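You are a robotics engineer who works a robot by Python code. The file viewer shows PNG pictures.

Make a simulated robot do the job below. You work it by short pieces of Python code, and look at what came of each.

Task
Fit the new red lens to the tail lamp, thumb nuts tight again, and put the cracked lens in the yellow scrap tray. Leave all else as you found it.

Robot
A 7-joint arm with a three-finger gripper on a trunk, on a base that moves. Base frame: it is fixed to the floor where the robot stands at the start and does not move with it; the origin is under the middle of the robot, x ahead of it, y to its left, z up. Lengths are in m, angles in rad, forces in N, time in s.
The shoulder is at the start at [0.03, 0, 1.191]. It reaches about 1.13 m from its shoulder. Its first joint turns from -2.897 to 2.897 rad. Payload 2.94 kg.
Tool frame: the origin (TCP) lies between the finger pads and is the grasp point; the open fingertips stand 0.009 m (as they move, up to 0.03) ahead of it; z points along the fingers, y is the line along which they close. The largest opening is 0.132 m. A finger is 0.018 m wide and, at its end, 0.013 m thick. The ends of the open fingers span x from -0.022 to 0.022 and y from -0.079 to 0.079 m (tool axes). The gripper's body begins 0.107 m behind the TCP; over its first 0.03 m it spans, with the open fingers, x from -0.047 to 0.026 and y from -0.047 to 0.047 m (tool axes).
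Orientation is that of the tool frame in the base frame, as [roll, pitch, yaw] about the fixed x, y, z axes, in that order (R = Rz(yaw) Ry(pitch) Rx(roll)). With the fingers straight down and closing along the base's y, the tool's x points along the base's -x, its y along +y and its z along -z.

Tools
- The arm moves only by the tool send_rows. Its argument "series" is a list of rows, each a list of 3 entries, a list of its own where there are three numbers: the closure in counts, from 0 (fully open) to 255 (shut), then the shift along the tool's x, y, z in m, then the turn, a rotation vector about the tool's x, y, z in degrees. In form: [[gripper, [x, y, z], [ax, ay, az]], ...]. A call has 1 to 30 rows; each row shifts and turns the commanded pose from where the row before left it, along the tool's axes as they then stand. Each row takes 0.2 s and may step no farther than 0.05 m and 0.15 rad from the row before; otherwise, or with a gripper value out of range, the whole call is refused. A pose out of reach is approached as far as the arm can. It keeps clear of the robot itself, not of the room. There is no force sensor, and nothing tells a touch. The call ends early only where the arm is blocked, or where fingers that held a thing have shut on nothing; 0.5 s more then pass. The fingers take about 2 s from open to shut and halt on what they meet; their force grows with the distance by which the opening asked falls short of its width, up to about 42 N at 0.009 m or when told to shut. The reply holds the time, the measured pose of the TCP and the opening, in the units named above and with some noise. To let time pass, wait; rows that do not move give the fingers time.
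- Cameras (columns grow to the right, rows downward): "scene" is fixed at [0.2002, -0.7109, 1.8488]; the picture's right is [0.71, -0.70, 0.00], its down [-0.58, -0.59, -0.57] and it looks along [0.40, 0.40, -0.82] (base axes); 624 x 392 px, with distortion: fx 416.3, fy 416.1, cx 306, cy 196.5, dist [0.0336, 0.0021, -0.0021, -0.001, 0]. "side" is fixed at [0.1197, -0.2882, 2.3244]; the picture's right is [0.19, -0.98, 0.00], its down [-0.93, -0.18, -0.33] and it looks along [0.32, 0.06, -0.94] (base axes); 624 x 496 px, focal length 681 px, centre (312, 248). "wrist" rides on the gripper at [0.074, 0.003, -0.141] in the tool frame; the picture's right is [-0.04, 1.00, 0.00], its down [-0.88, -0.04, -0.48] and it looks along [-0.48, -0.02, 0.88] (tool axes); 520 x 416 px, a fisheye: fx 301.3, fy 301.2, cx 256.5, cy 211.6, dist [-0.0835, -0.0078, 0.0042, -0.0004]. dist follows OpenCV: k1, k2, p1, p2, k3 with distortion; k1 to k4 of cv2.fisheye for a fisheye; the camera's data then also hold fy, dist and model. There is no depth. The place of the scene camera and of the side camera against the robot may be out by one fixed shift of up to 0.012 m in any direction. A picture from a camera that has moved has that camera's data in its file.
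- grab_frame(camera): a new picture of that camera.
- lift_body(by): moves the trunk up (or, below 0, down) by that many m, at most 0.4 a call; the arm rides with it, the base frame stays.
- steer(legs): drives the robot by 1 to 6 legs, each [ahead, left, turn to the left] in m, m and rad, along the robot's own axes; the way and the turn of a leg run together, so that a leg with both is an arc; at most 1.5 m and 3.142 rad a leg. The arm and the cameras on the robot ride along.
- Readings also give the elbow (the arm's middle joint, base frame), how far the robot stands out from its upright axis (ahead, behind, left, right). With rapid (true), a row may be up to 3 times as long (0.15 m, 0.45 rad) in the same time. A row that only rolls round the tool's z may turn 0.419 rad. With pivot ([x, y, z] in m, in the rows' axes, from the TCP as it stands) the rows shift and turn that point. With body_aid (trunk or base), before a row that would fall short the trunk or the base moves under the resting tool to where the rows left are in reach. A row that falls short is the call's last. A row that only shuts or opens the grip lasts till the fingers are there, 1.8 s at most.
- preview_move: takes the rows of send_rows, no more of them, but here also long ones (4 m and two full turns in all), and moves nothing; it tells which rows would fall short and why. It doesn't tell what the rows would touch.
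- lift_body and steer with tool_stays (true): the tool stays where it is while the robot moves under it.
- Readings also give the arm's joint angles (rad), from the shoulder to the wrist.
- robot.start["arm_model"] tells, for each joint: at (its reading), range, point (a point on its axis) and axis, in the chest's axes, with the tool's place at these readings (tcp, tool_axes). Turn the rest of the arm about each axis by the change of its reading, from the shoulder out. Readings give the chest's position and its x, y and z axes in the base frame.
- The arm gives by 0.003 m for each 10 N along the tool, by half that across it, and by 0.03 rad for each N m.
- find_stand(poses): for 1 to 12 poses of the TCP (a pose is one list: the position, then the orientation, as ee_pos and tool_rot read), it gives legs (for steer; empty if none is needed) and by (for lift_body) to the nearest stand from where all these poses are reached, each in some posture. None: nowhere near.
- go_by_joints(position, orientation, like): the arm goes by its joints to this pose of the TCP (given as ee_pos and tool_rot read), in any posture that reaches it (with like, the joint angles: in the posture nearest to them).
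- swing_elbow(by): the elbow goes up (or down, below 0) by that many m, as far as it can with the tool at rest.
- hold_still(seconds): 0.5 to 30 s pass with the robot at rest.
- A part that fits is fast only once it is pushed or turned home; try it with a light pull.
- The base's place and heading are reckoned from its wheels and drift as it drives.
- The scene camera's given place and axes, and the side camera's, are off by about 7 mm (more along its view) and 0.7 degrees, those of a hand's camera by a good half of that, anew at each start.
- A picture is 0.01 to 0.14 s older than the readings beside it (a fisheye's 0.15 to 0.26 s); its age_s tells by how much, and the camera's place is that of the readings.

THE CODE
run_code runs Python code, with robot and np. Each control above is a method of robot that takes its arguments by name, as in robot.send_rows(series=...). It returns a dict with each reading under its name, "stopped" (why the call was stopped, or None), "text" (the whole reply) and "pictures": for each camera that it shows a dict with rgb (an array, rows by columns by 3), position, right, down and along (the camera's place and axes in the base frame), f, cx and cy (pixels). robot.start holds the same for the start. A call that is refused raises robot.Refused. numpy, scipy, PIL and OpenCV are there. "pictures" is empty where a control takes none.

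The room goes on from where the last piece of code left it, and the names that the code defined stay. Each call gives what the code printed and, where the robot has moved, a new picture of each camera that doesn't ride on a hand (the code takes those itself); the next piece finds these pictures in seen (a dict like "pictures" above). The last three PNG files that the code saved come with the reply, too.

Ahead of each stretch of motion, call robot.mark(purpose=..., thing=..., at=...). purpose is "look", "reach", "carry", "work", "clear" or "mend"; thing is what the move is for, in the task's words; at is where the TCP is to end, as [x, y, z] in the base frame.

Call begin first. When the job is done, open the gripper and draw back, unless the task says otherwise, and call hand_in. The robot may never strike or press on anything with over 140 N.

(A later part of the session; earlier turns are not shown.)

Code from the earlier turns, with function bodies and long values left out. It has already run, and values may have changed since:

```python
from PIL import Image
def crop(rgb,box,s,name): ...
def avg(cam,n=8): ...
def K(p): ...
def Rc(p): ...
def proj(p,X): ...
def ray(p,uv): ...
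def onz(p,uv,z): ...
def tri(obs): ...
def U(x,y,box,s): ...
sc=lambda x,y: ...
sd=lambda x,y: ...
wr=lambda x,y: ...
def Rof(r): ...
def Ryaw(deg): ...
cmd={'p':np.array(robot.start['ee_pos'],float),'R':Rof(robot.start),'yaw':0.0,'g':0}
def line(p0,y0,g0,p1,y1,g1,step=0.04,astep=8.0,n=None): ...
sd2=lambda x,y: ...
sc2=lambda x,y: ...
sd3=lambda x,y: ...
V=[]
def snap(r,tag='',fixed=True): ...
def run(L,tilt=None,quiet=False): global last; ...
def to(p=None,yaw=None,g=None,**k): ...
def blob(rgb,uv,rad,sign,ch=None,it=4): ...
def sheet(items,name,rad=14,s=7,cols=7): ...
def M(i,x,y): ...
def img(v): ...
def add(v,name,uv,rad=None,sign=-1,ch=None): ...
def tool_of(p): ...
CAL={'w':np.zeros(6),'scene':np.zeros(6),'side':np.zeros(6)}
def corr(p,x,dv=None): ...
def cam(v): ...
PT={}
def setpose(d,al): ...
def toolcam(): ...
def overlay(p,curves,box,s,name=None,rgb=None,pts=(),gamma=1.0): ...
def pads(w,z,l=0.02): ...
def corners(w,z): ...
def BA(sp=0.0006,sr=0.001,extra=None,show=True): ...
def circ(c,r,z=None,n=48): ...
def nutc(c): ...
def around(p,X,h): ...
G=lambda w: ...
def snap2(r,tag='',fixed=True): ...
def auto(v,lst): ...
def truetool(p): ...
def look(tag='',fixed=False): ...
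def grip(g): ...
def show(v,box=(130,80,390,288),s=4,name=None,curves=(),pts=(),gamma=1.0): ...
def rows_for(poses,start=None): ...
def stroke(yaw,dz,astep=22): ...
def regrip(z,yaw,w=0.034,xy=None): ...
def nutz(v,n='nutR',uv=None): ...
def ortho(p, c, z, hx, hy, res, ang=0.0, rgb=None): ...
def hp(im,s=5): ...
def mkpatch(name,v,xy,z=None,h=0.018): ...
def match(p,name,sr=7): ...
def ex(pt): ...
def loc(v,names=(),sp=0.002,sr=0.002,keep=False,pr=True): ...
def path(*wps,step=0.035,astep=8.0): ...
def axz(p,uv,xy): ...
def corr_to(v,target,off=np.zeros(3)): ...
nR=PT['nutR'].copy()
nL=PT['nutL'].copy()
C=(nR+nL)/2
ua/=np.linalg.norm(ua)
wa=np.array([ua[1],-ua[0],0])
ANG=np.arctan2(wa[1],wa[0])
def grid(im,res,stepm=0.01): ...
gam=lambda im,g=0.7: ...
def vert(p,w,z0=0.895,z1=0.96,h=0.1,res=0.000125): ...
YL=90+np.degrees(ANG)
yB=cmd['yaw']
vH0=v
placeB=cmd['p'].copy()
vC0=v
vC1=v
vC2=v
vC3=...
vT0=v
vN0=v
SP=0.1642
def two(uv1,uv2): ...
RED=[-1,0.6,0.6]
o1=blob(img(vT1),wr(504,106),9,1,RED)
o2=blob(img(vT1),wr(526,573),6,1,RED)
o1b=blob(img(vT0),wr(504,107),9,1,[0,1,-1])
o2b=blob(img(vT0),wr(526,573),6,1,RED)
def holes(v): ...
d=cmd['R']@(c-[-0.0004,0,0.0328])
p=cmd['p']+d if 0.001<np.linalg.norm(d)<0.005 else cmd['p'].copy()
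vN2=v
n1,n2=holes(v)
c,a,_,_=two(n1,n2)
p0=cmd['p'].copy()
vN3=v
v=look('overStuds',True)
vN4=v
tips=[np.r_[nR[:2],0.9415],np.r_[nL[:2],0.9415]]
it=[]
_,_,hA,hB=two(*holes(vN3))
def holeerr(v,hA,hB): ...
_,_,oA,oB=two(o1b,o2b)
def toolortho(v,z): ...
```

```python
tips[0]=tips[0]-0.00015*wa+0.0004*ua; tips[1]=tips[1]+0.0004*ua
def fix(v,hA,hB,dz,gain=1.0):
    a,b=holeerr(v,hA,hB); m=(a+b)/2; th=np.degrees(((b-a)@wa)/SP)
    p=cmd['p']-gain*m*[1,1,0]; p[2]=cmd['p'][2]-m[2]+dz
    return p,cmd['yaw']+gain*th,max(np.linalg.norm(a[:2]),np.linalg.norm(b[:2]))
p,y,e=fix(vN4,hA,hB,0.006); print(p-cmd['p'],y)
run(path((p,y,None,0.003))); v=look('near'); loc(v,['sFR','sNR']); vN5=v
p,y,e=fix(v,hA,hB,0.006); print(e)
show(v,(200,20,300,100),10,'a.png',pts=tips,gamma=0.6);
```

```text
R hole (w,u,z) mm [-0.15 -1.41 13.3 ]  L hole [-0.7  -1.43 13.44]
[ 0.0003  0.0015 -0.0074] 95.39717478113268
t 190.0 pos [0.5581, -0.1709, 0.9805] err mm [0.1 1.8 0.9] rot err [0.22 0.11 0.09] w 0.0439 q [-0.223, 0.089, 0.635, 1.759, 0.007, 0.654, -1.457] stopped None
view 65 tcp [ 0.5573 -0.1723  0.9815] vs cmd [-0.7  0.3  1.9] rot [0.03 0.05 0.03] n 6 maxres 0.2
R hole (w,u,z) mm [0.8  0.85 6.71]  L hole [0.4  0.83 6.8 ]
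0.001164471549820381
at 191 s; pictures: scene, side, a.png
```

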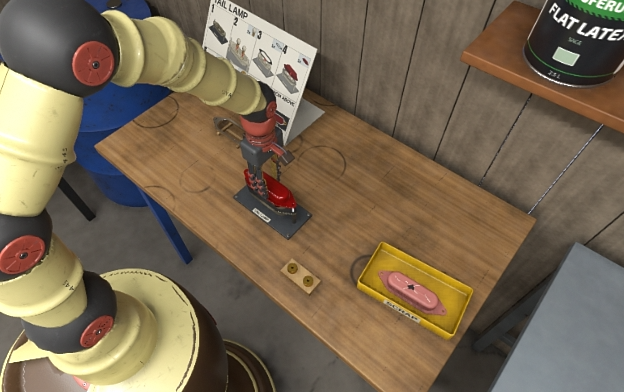

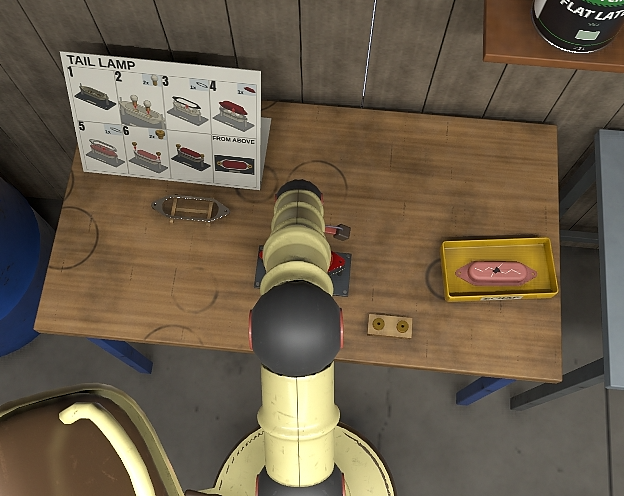

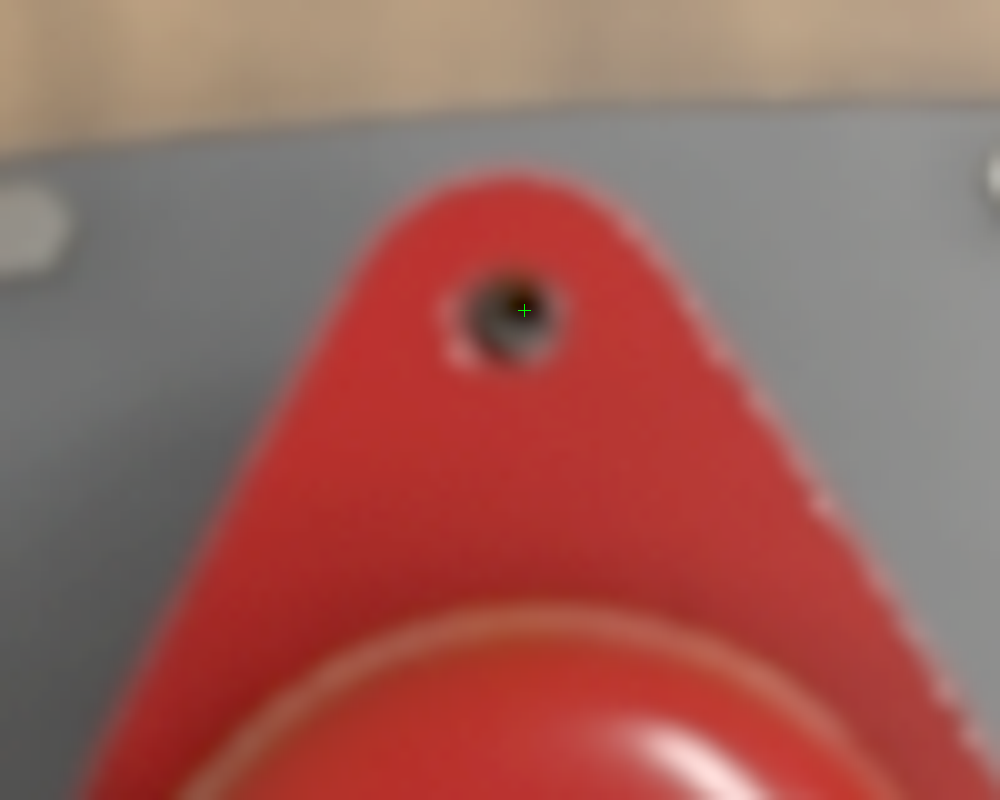

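```python
p,y,e=fix(vN5,hA,hB,0.005,0.9)
run([(p,y,cmd['g'])]); v=look('near2'); loc(v,['sFR','sNR'])
p,y,e=fix(v,hA,hB,0.001,0.8); print(e)
if e<0.0008:
    run(path((p,y,None,0.0015))); v=look('enter'); loc(v,['sFR','sNR']); holeerr(v,hA,hB); print(two(*holes(v)))
Image.fromarray(np.hstack([show(v,(210,20,290,100),9,pts=tips,gamma=0.6),show(v,(223,240,303,320),9,pts=tips,gamma=0.6)])).save('a.png')
```

```text
R hole (w,u,z) mm [0.8  0.85 6.71]  L hole [0.4  0.83 6.8 ]
t 191.1 pos [0.5569, -0.1721, 0.9796] err mm [-0.6  1.4  1.7] rot err [0.22 0.11 0.22] w 0.0439 q [-0.223, 0.091, 0.637, 1.759, 0.007, 0.649, -1.457] stopped None
view 66 tcp [ 0.557  -0.173   0.9792] vs cmd [-0.5  0.5  1.3] rot [0.06 0.05 0.14] n 6 maxres 0.2
R hole (w,u,z) mm [0.46 0.26 4.35]  L hole [0.13 0.23 4.53]
0.000527535020230804
t 192.3 pos [0.5566, -0.1729, 0.9758] err mm [-0.7  0.8  1.4] rot err [0.22 0.11 0.31] w 0.0439 q [-0.222, 0.096, 0.641, 1.759, 0.007, 0.642, -1.459] stopped None
view 67 tcp [ 0.5569 -0.1733  0.9757] vs cmd [-0.4  0.4  1.3] rot [0.05 0.02 0.21] n 6 maxres 0.2
R hole (w,u,z) mm [ 0.25 -0.05  0.89]  L hole [-0.04 -0.07  1.04]
(array([ 0.0006, -0.0001,  0.0331]), np.float64(-0.16314869150362696), array([ 0.0827, -0.0004,  0.0331]), array([-0.0815,  0.0001,  0.0331]))
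at 193 s; pictures: scene, side, a.png
```

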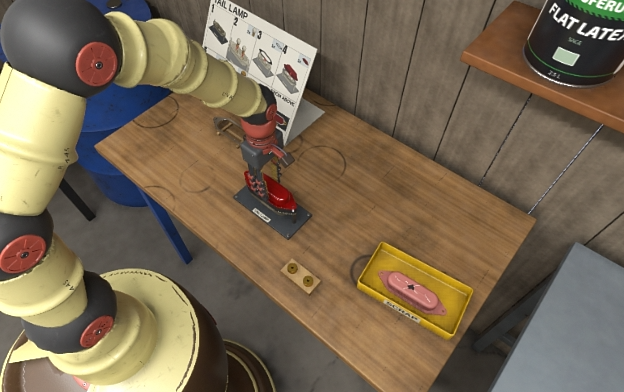

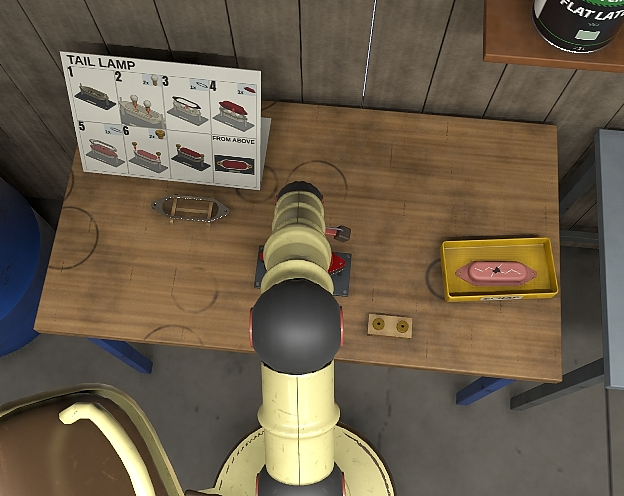

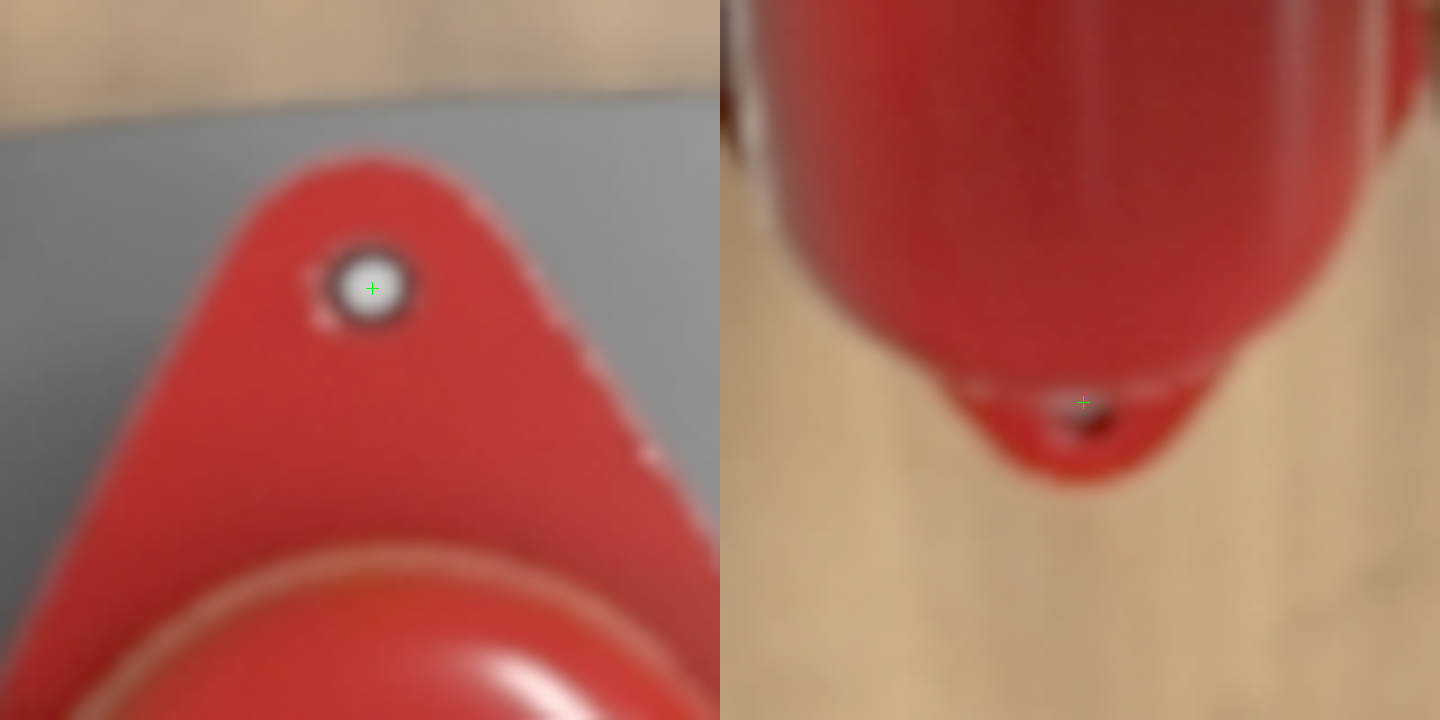

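```python
run(path((cmd['p']-[0,0,0.017],None,None,0.0025))); v=look('lensHome',True); loc(v,['sFR','sNR']); holeerr(v,hA,hB); vN6=v
Image.fromarray(np.vstack([np.hstack([show(i,(210,20,290,100),9,pts=tips,gamma=0.6),show(i,(223,240,303,320),9,pts=tips,gamma=0.6)]) for i in (v,vC2)])).save('a.png')
```

```text
t 194.5 pos [0.5566, -0.1737, 0.9587] err mm [-0.7 -0.   1.3] rot err [0.22 0.11 0.2 ] w 0.0439 q [-0.22, 0.119, 0.658, 1.754, 0.009, 0.609, -1.463] stopped None
view 68 tcp [ 0.5564 -0.1742  0.9582] vs cmd [-0.9 -0.5  0.8] rot [0.05 0.06 0.16] n 6 maxres 0.3
R hole (w,u,z) mm [ -0.36  -0.89 -16.63]  L hole [ -0.5   -0.92 -16.45]
at 195 s; pictures: scene, side, a.png
```

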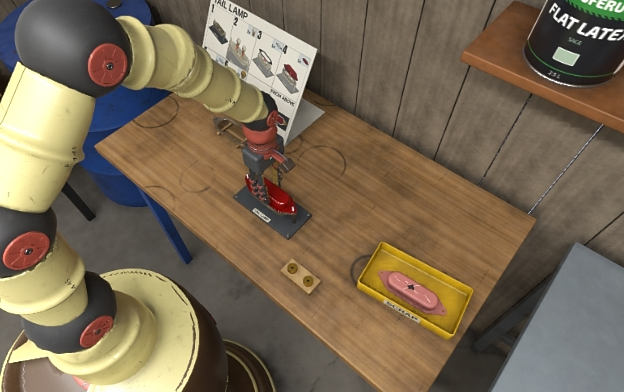

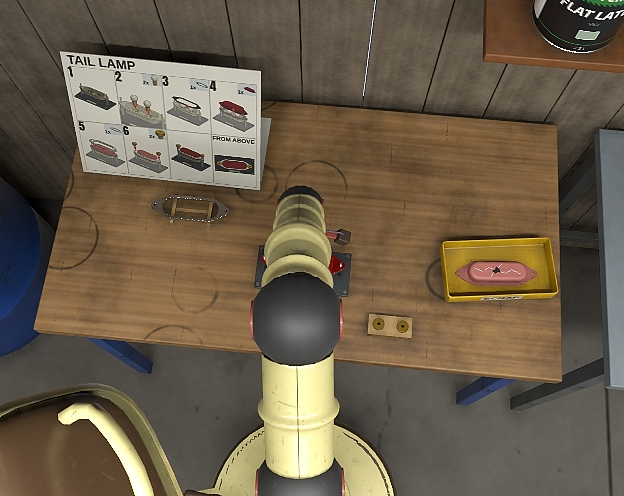

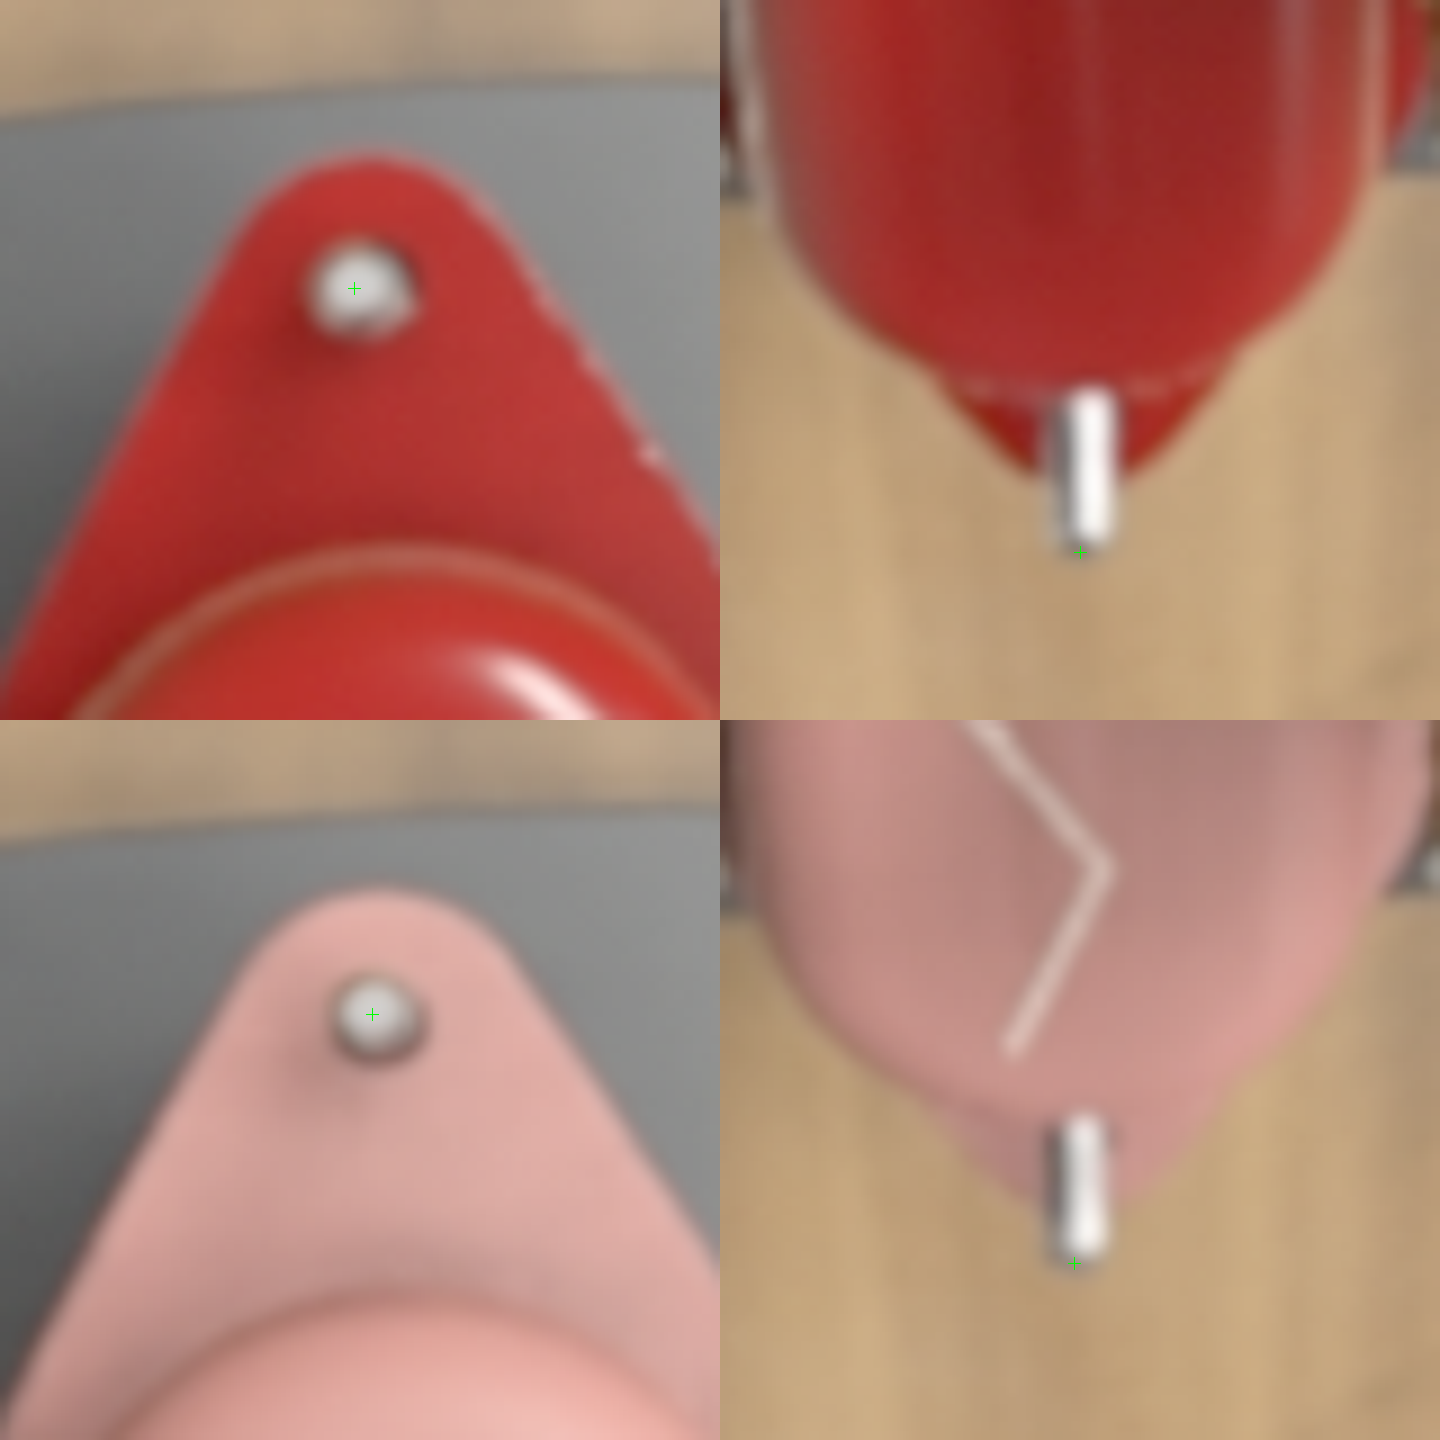

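```python
T=[grid(gam(ortho(cam(i),C,0.927,0.035,0.1,0.000125,ANG)),0.000125) for i in (vC1,vC2,vN6)]
Image.fromarray(np.vstack(T)).save('a.png')
def fx(v,c): return corr(V[v][c],CAL[c])
box=(262,190,312,230)
T=[overlay(fx(i,'scene'),[],box,14,gamma=0.6) for i in (vH0,vT0,vN6,vC3)]
Image.fromarray(np.vstack([np.hstack(T[:2]),np.hstack(T[2:])])).save('b.png')
Image.fromarray(np.hstack([show(vN0,(400,10,500,230),6,gamma=0.6),show(vN3,(270,110,370,330),6,gamma=0.6)])).save('c.png')
```

```text
at 195 s; pictures: a.png, b.png, c.png
```

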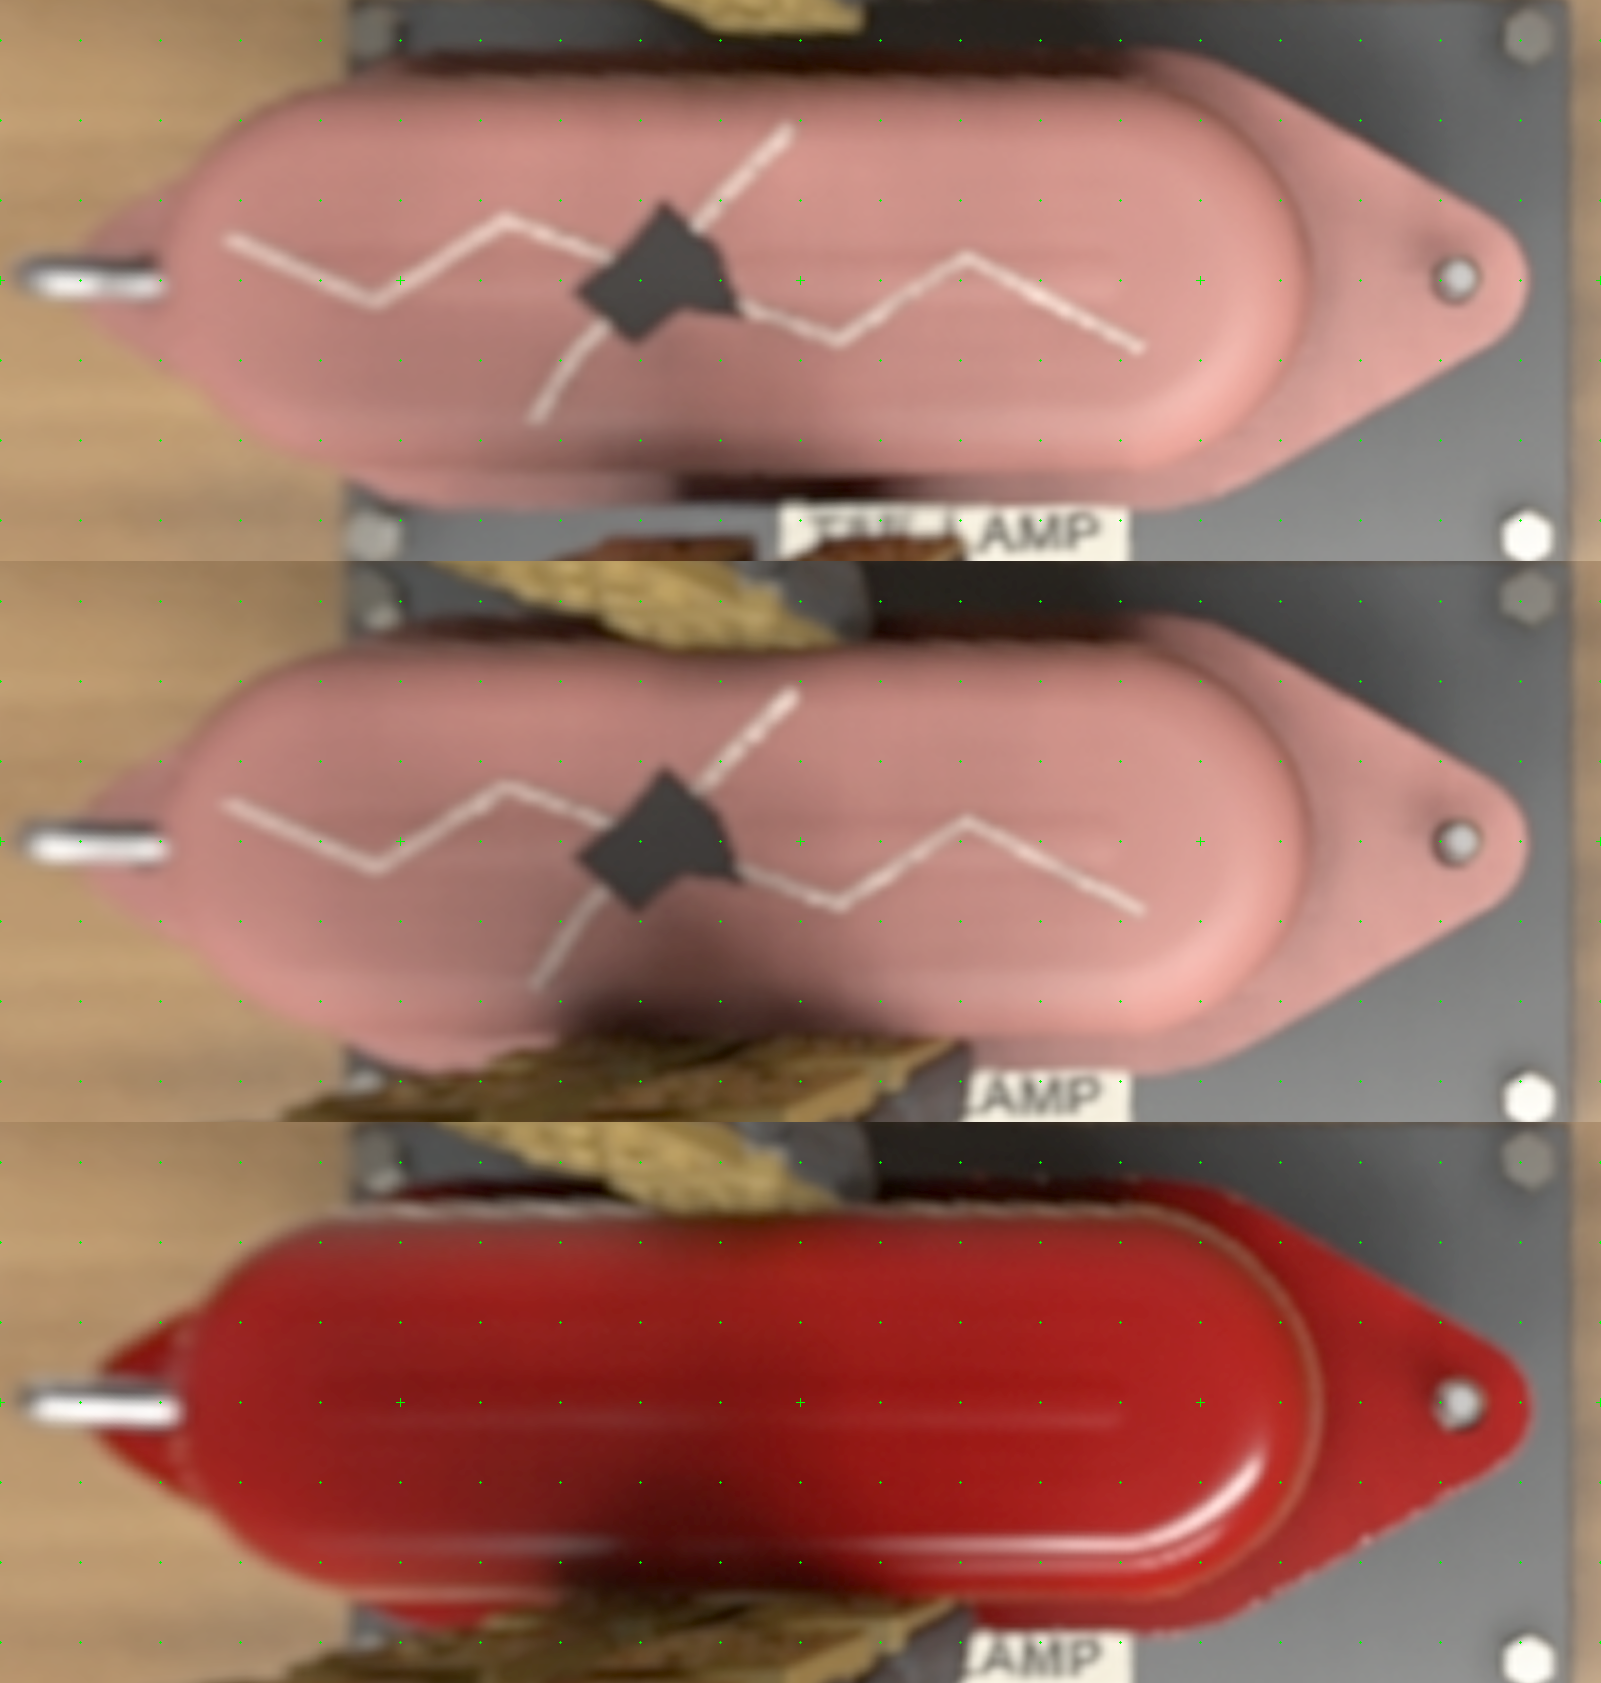

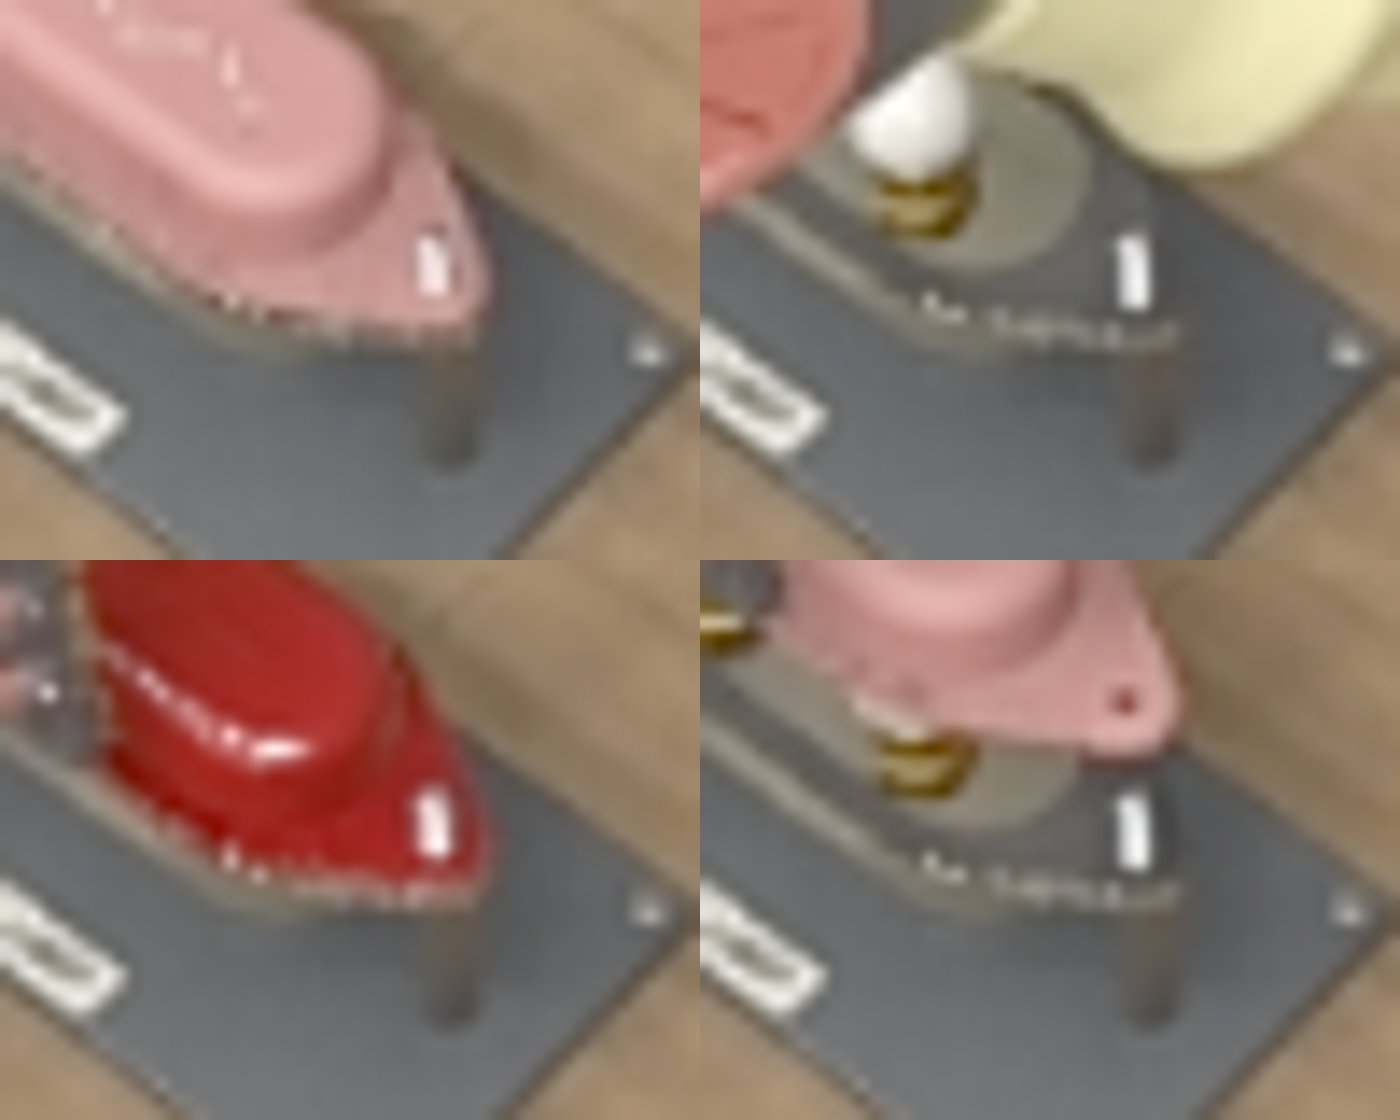

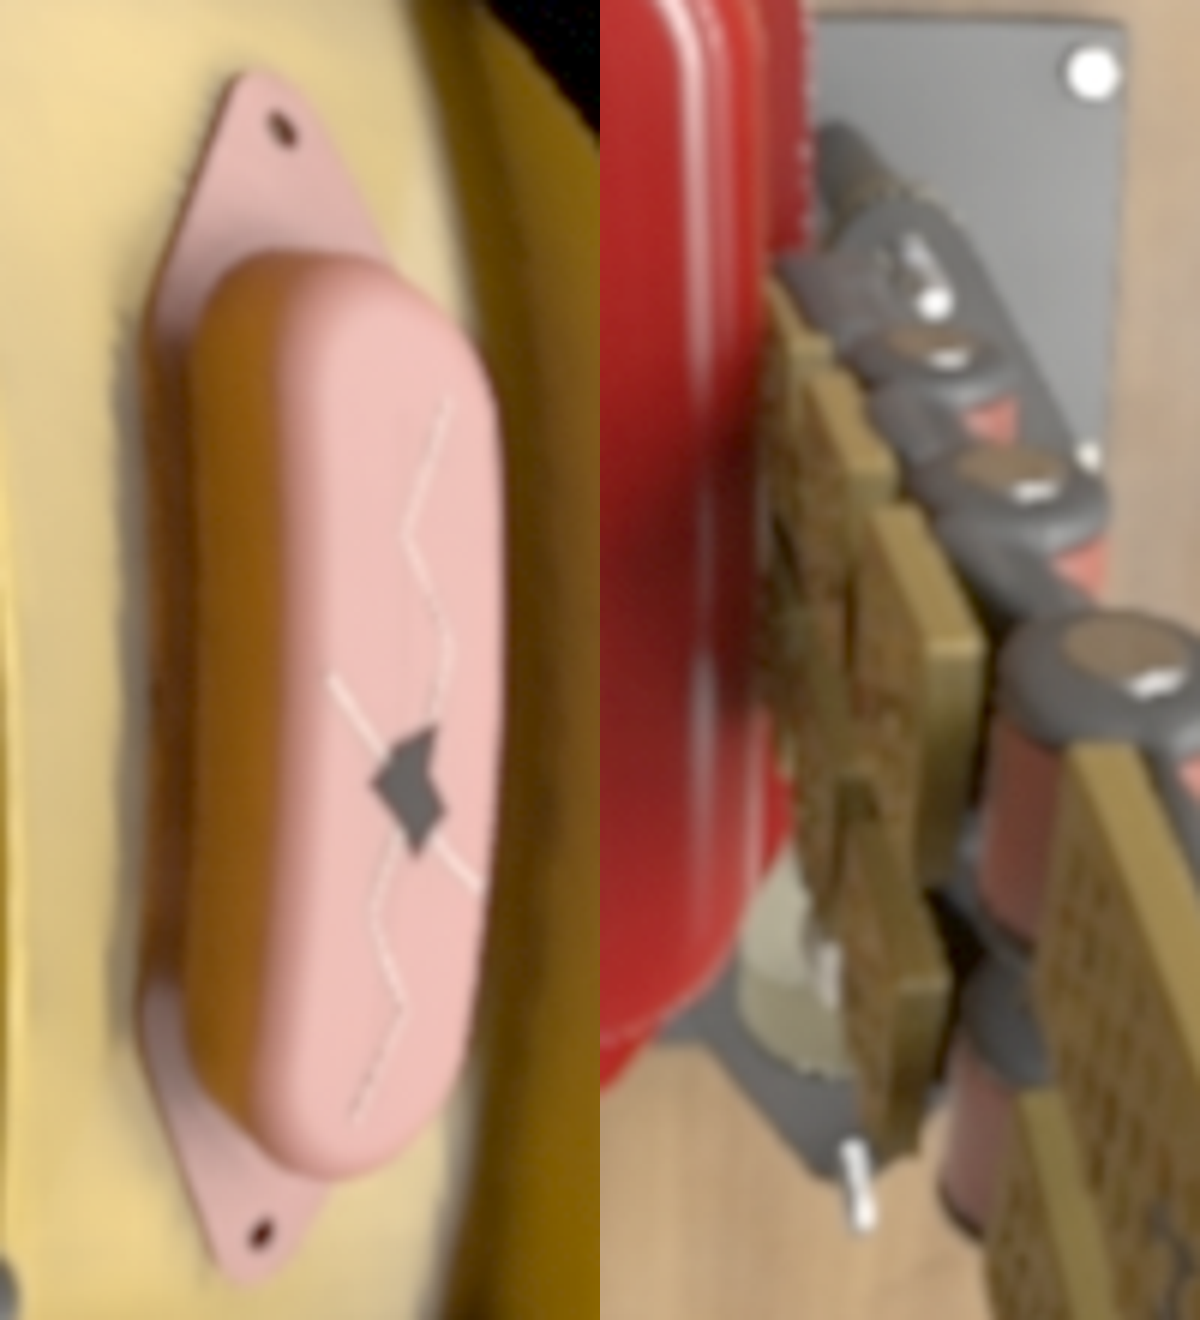

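```python
p=cmd['p']+0.0004*wa+0.0008*ua
robot.mark(purpose='clear',thing='new red lens',at=[float(C[0]),float(C[1]),1.0])
run([(p,cmd['yaw'],cmd['g']),(p,cmd['yaw'],G(0.062))]+line(p,cmd['yaw'],G(0.062),p+[0,0,0.03],cmd['yaw'],G(0.062),n=3))
v=look('leftNew',True); loc(v,['sFR','sNR','sNL']); vN7=v
robot.mark(purpose='reach',thing='bezel of the tail lamp',at=[float(placeB[0]),float(placeB[1]),0.898])
run(path((cmd['p']+[0.003,0.01,0.02],None,G(0.076),0.025),([0.63,0.05,1.0],),([placeB[0],placeB[1],0.955],yB,None,0.028),([placeB[0],placeB[1],0.92],None,None,0.018))); v=look('aboveBez2',True); vB4=v
T=[grid(gam(ortho(cam(i),C,0.927,0.035,0.1,0.000125,ANG)),0.000125) for i in (vC0,vN7)]
Image.fromarray(np.vstack(T)).save('a.png')
show(v,(0,0,520,416),3,'b.png');
Image.fromarray(np.hstack([overlay(fx(i,'scene'),[],(232,160,312,240),9,gamma=0.6) for i in (vH0,vB4)])).save('c.png')
```

```text
t 197.0 pos [0.556, -0.1753, 0.9889] err mm [-1.6 -2.5  1.5] rot err [0.22 0.11 0.2 ] w 0.062 q [-0.218, 0.077, 0.628, 1.766, 0.007, 0.668, -1.461] stopped None
view 69 tcp [ 0.5558 -0.1754  0.9875] vs cmd [-1.8 -2.5  0. ] rot [-0.05  0.11  0.17] n 6 maxres 0.3
t 200.6 pos [0.6491, 0.1068, 0.9218] err mm [-1.4  0.2  1.8] rot err [ 0.12 -0.02  0.1 ] w 0.076 q [-0.602, 0.607, 0.482, 1.215, 0.002, 0.829, -1.082] stopped None
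at 201 s; pictures: scene, side, a.png, b.png, c.png
```

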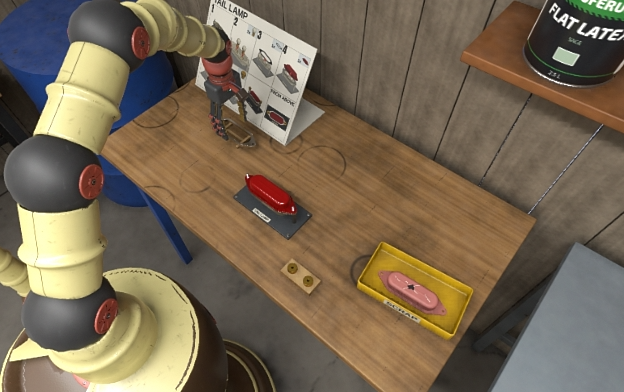

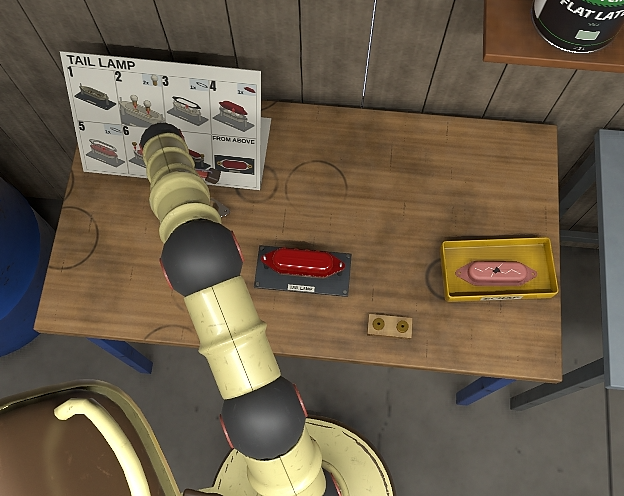

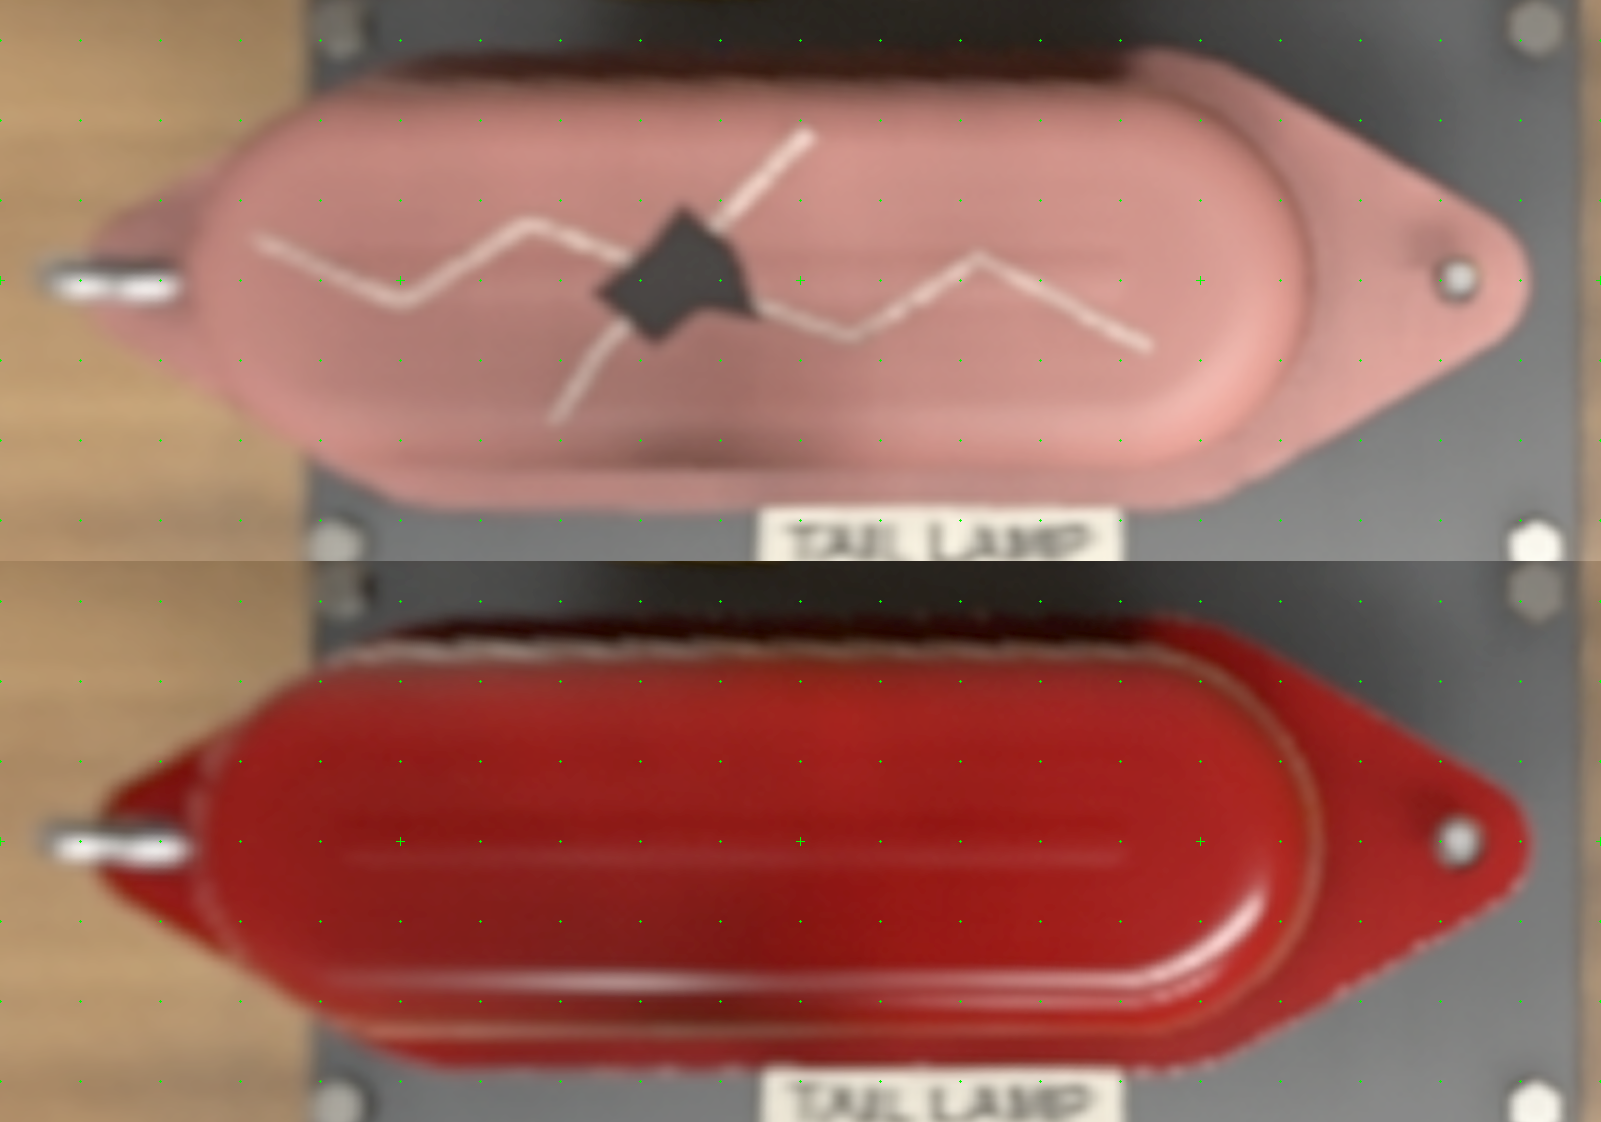

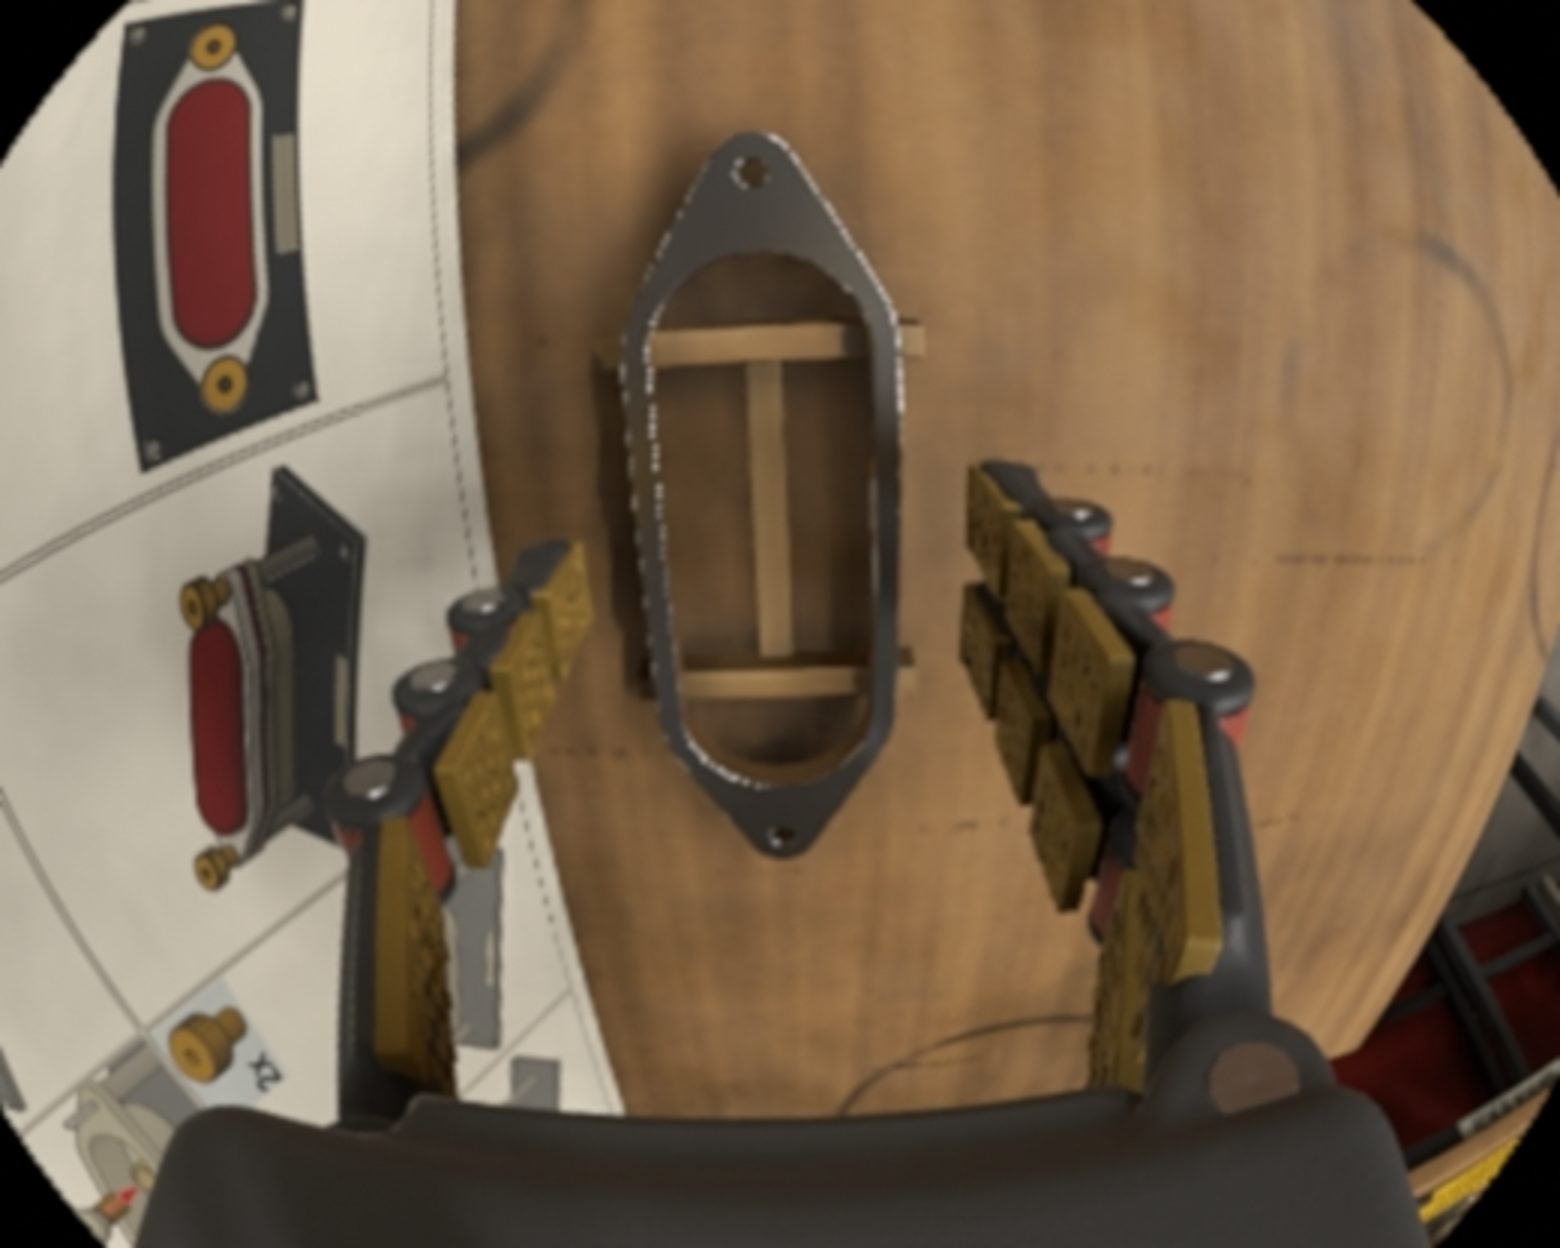

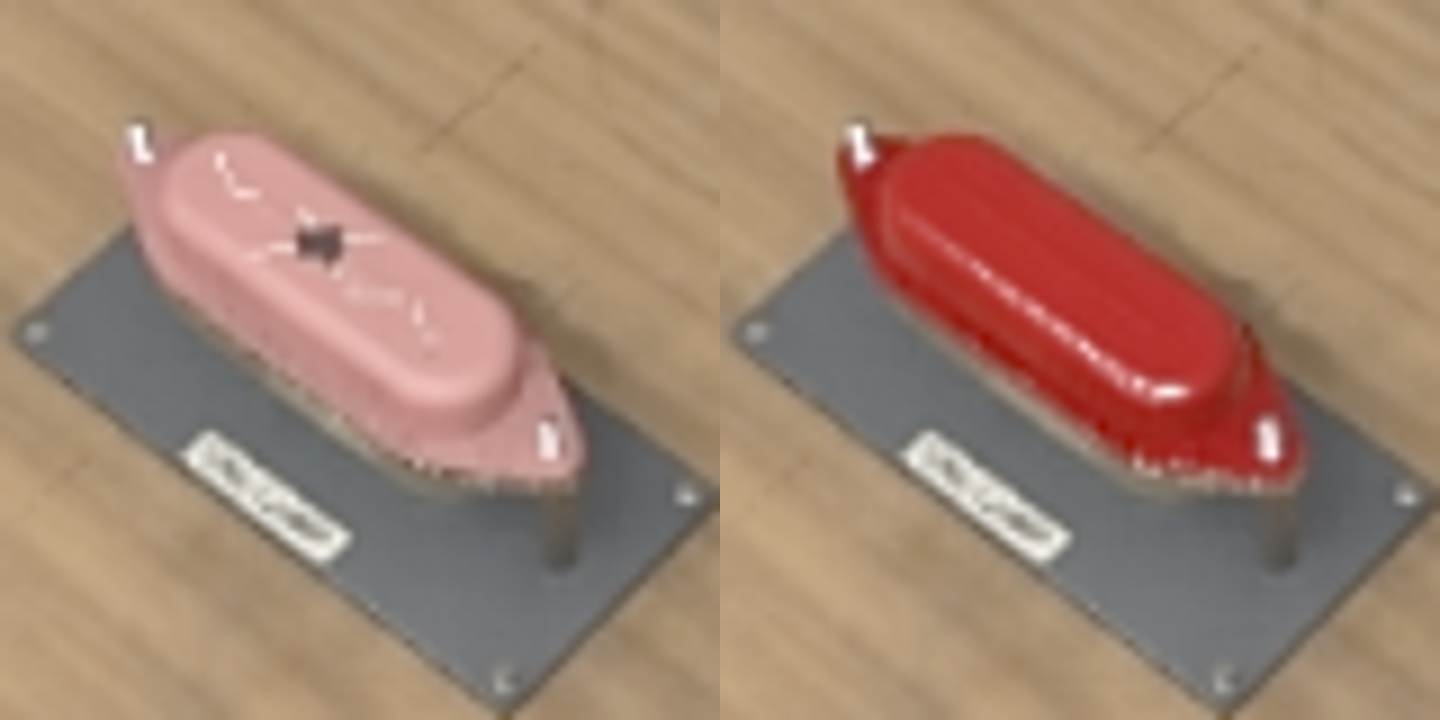

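```python
U3=lambda x,y:U(x,y,(0,0),3)
ref=two(U3(754,161.5),U3(787,895)); print(ref)
c,a,_,_=two(U3(750,171.5),U3(781,835)); print(c,a)
p=cmd['p']+cmd['R']@(c-[0,0,ref[0][2]]); print(p)
run(path((p,cmd['yaw']-(a-ref[1]),None,0.007))); v=look('atBez2'); vB5=v
def toolortho(v,z): return grid(gam(ortho(toolcam(),[0,0],z,0.035,0.1,0.000125,np.pi/2,rgb=img(v))),0.000125)
Image.fromarray(np.vstack([toolortho(vH0,0.022),toolortho(v,0.022)])).save('b.png')
```

```text
(array([-0.0012, -0.0004,  0.0209]), np.float64(0.28008826744331605), array([0.0809, 0.    , 0.0209]), array([-0.0833, -0.0008,  0.0209]))
[-0.0023 -0.0018  0.0451] 0.28822627067521983
[0.6521 0.1091 0.8958]
t 202.3 pos [0.6496, 0.11, 0.8977] err mm [-2.5  0.9  1.9] rot err [ 0.12 -0.02  0.11] w 0.076 q [-0.604, 0.644, 0.49, 1.197, 0.002, 0.801, -1.079] stopped None
at 203 s; pictures: scene, side, b.png
```

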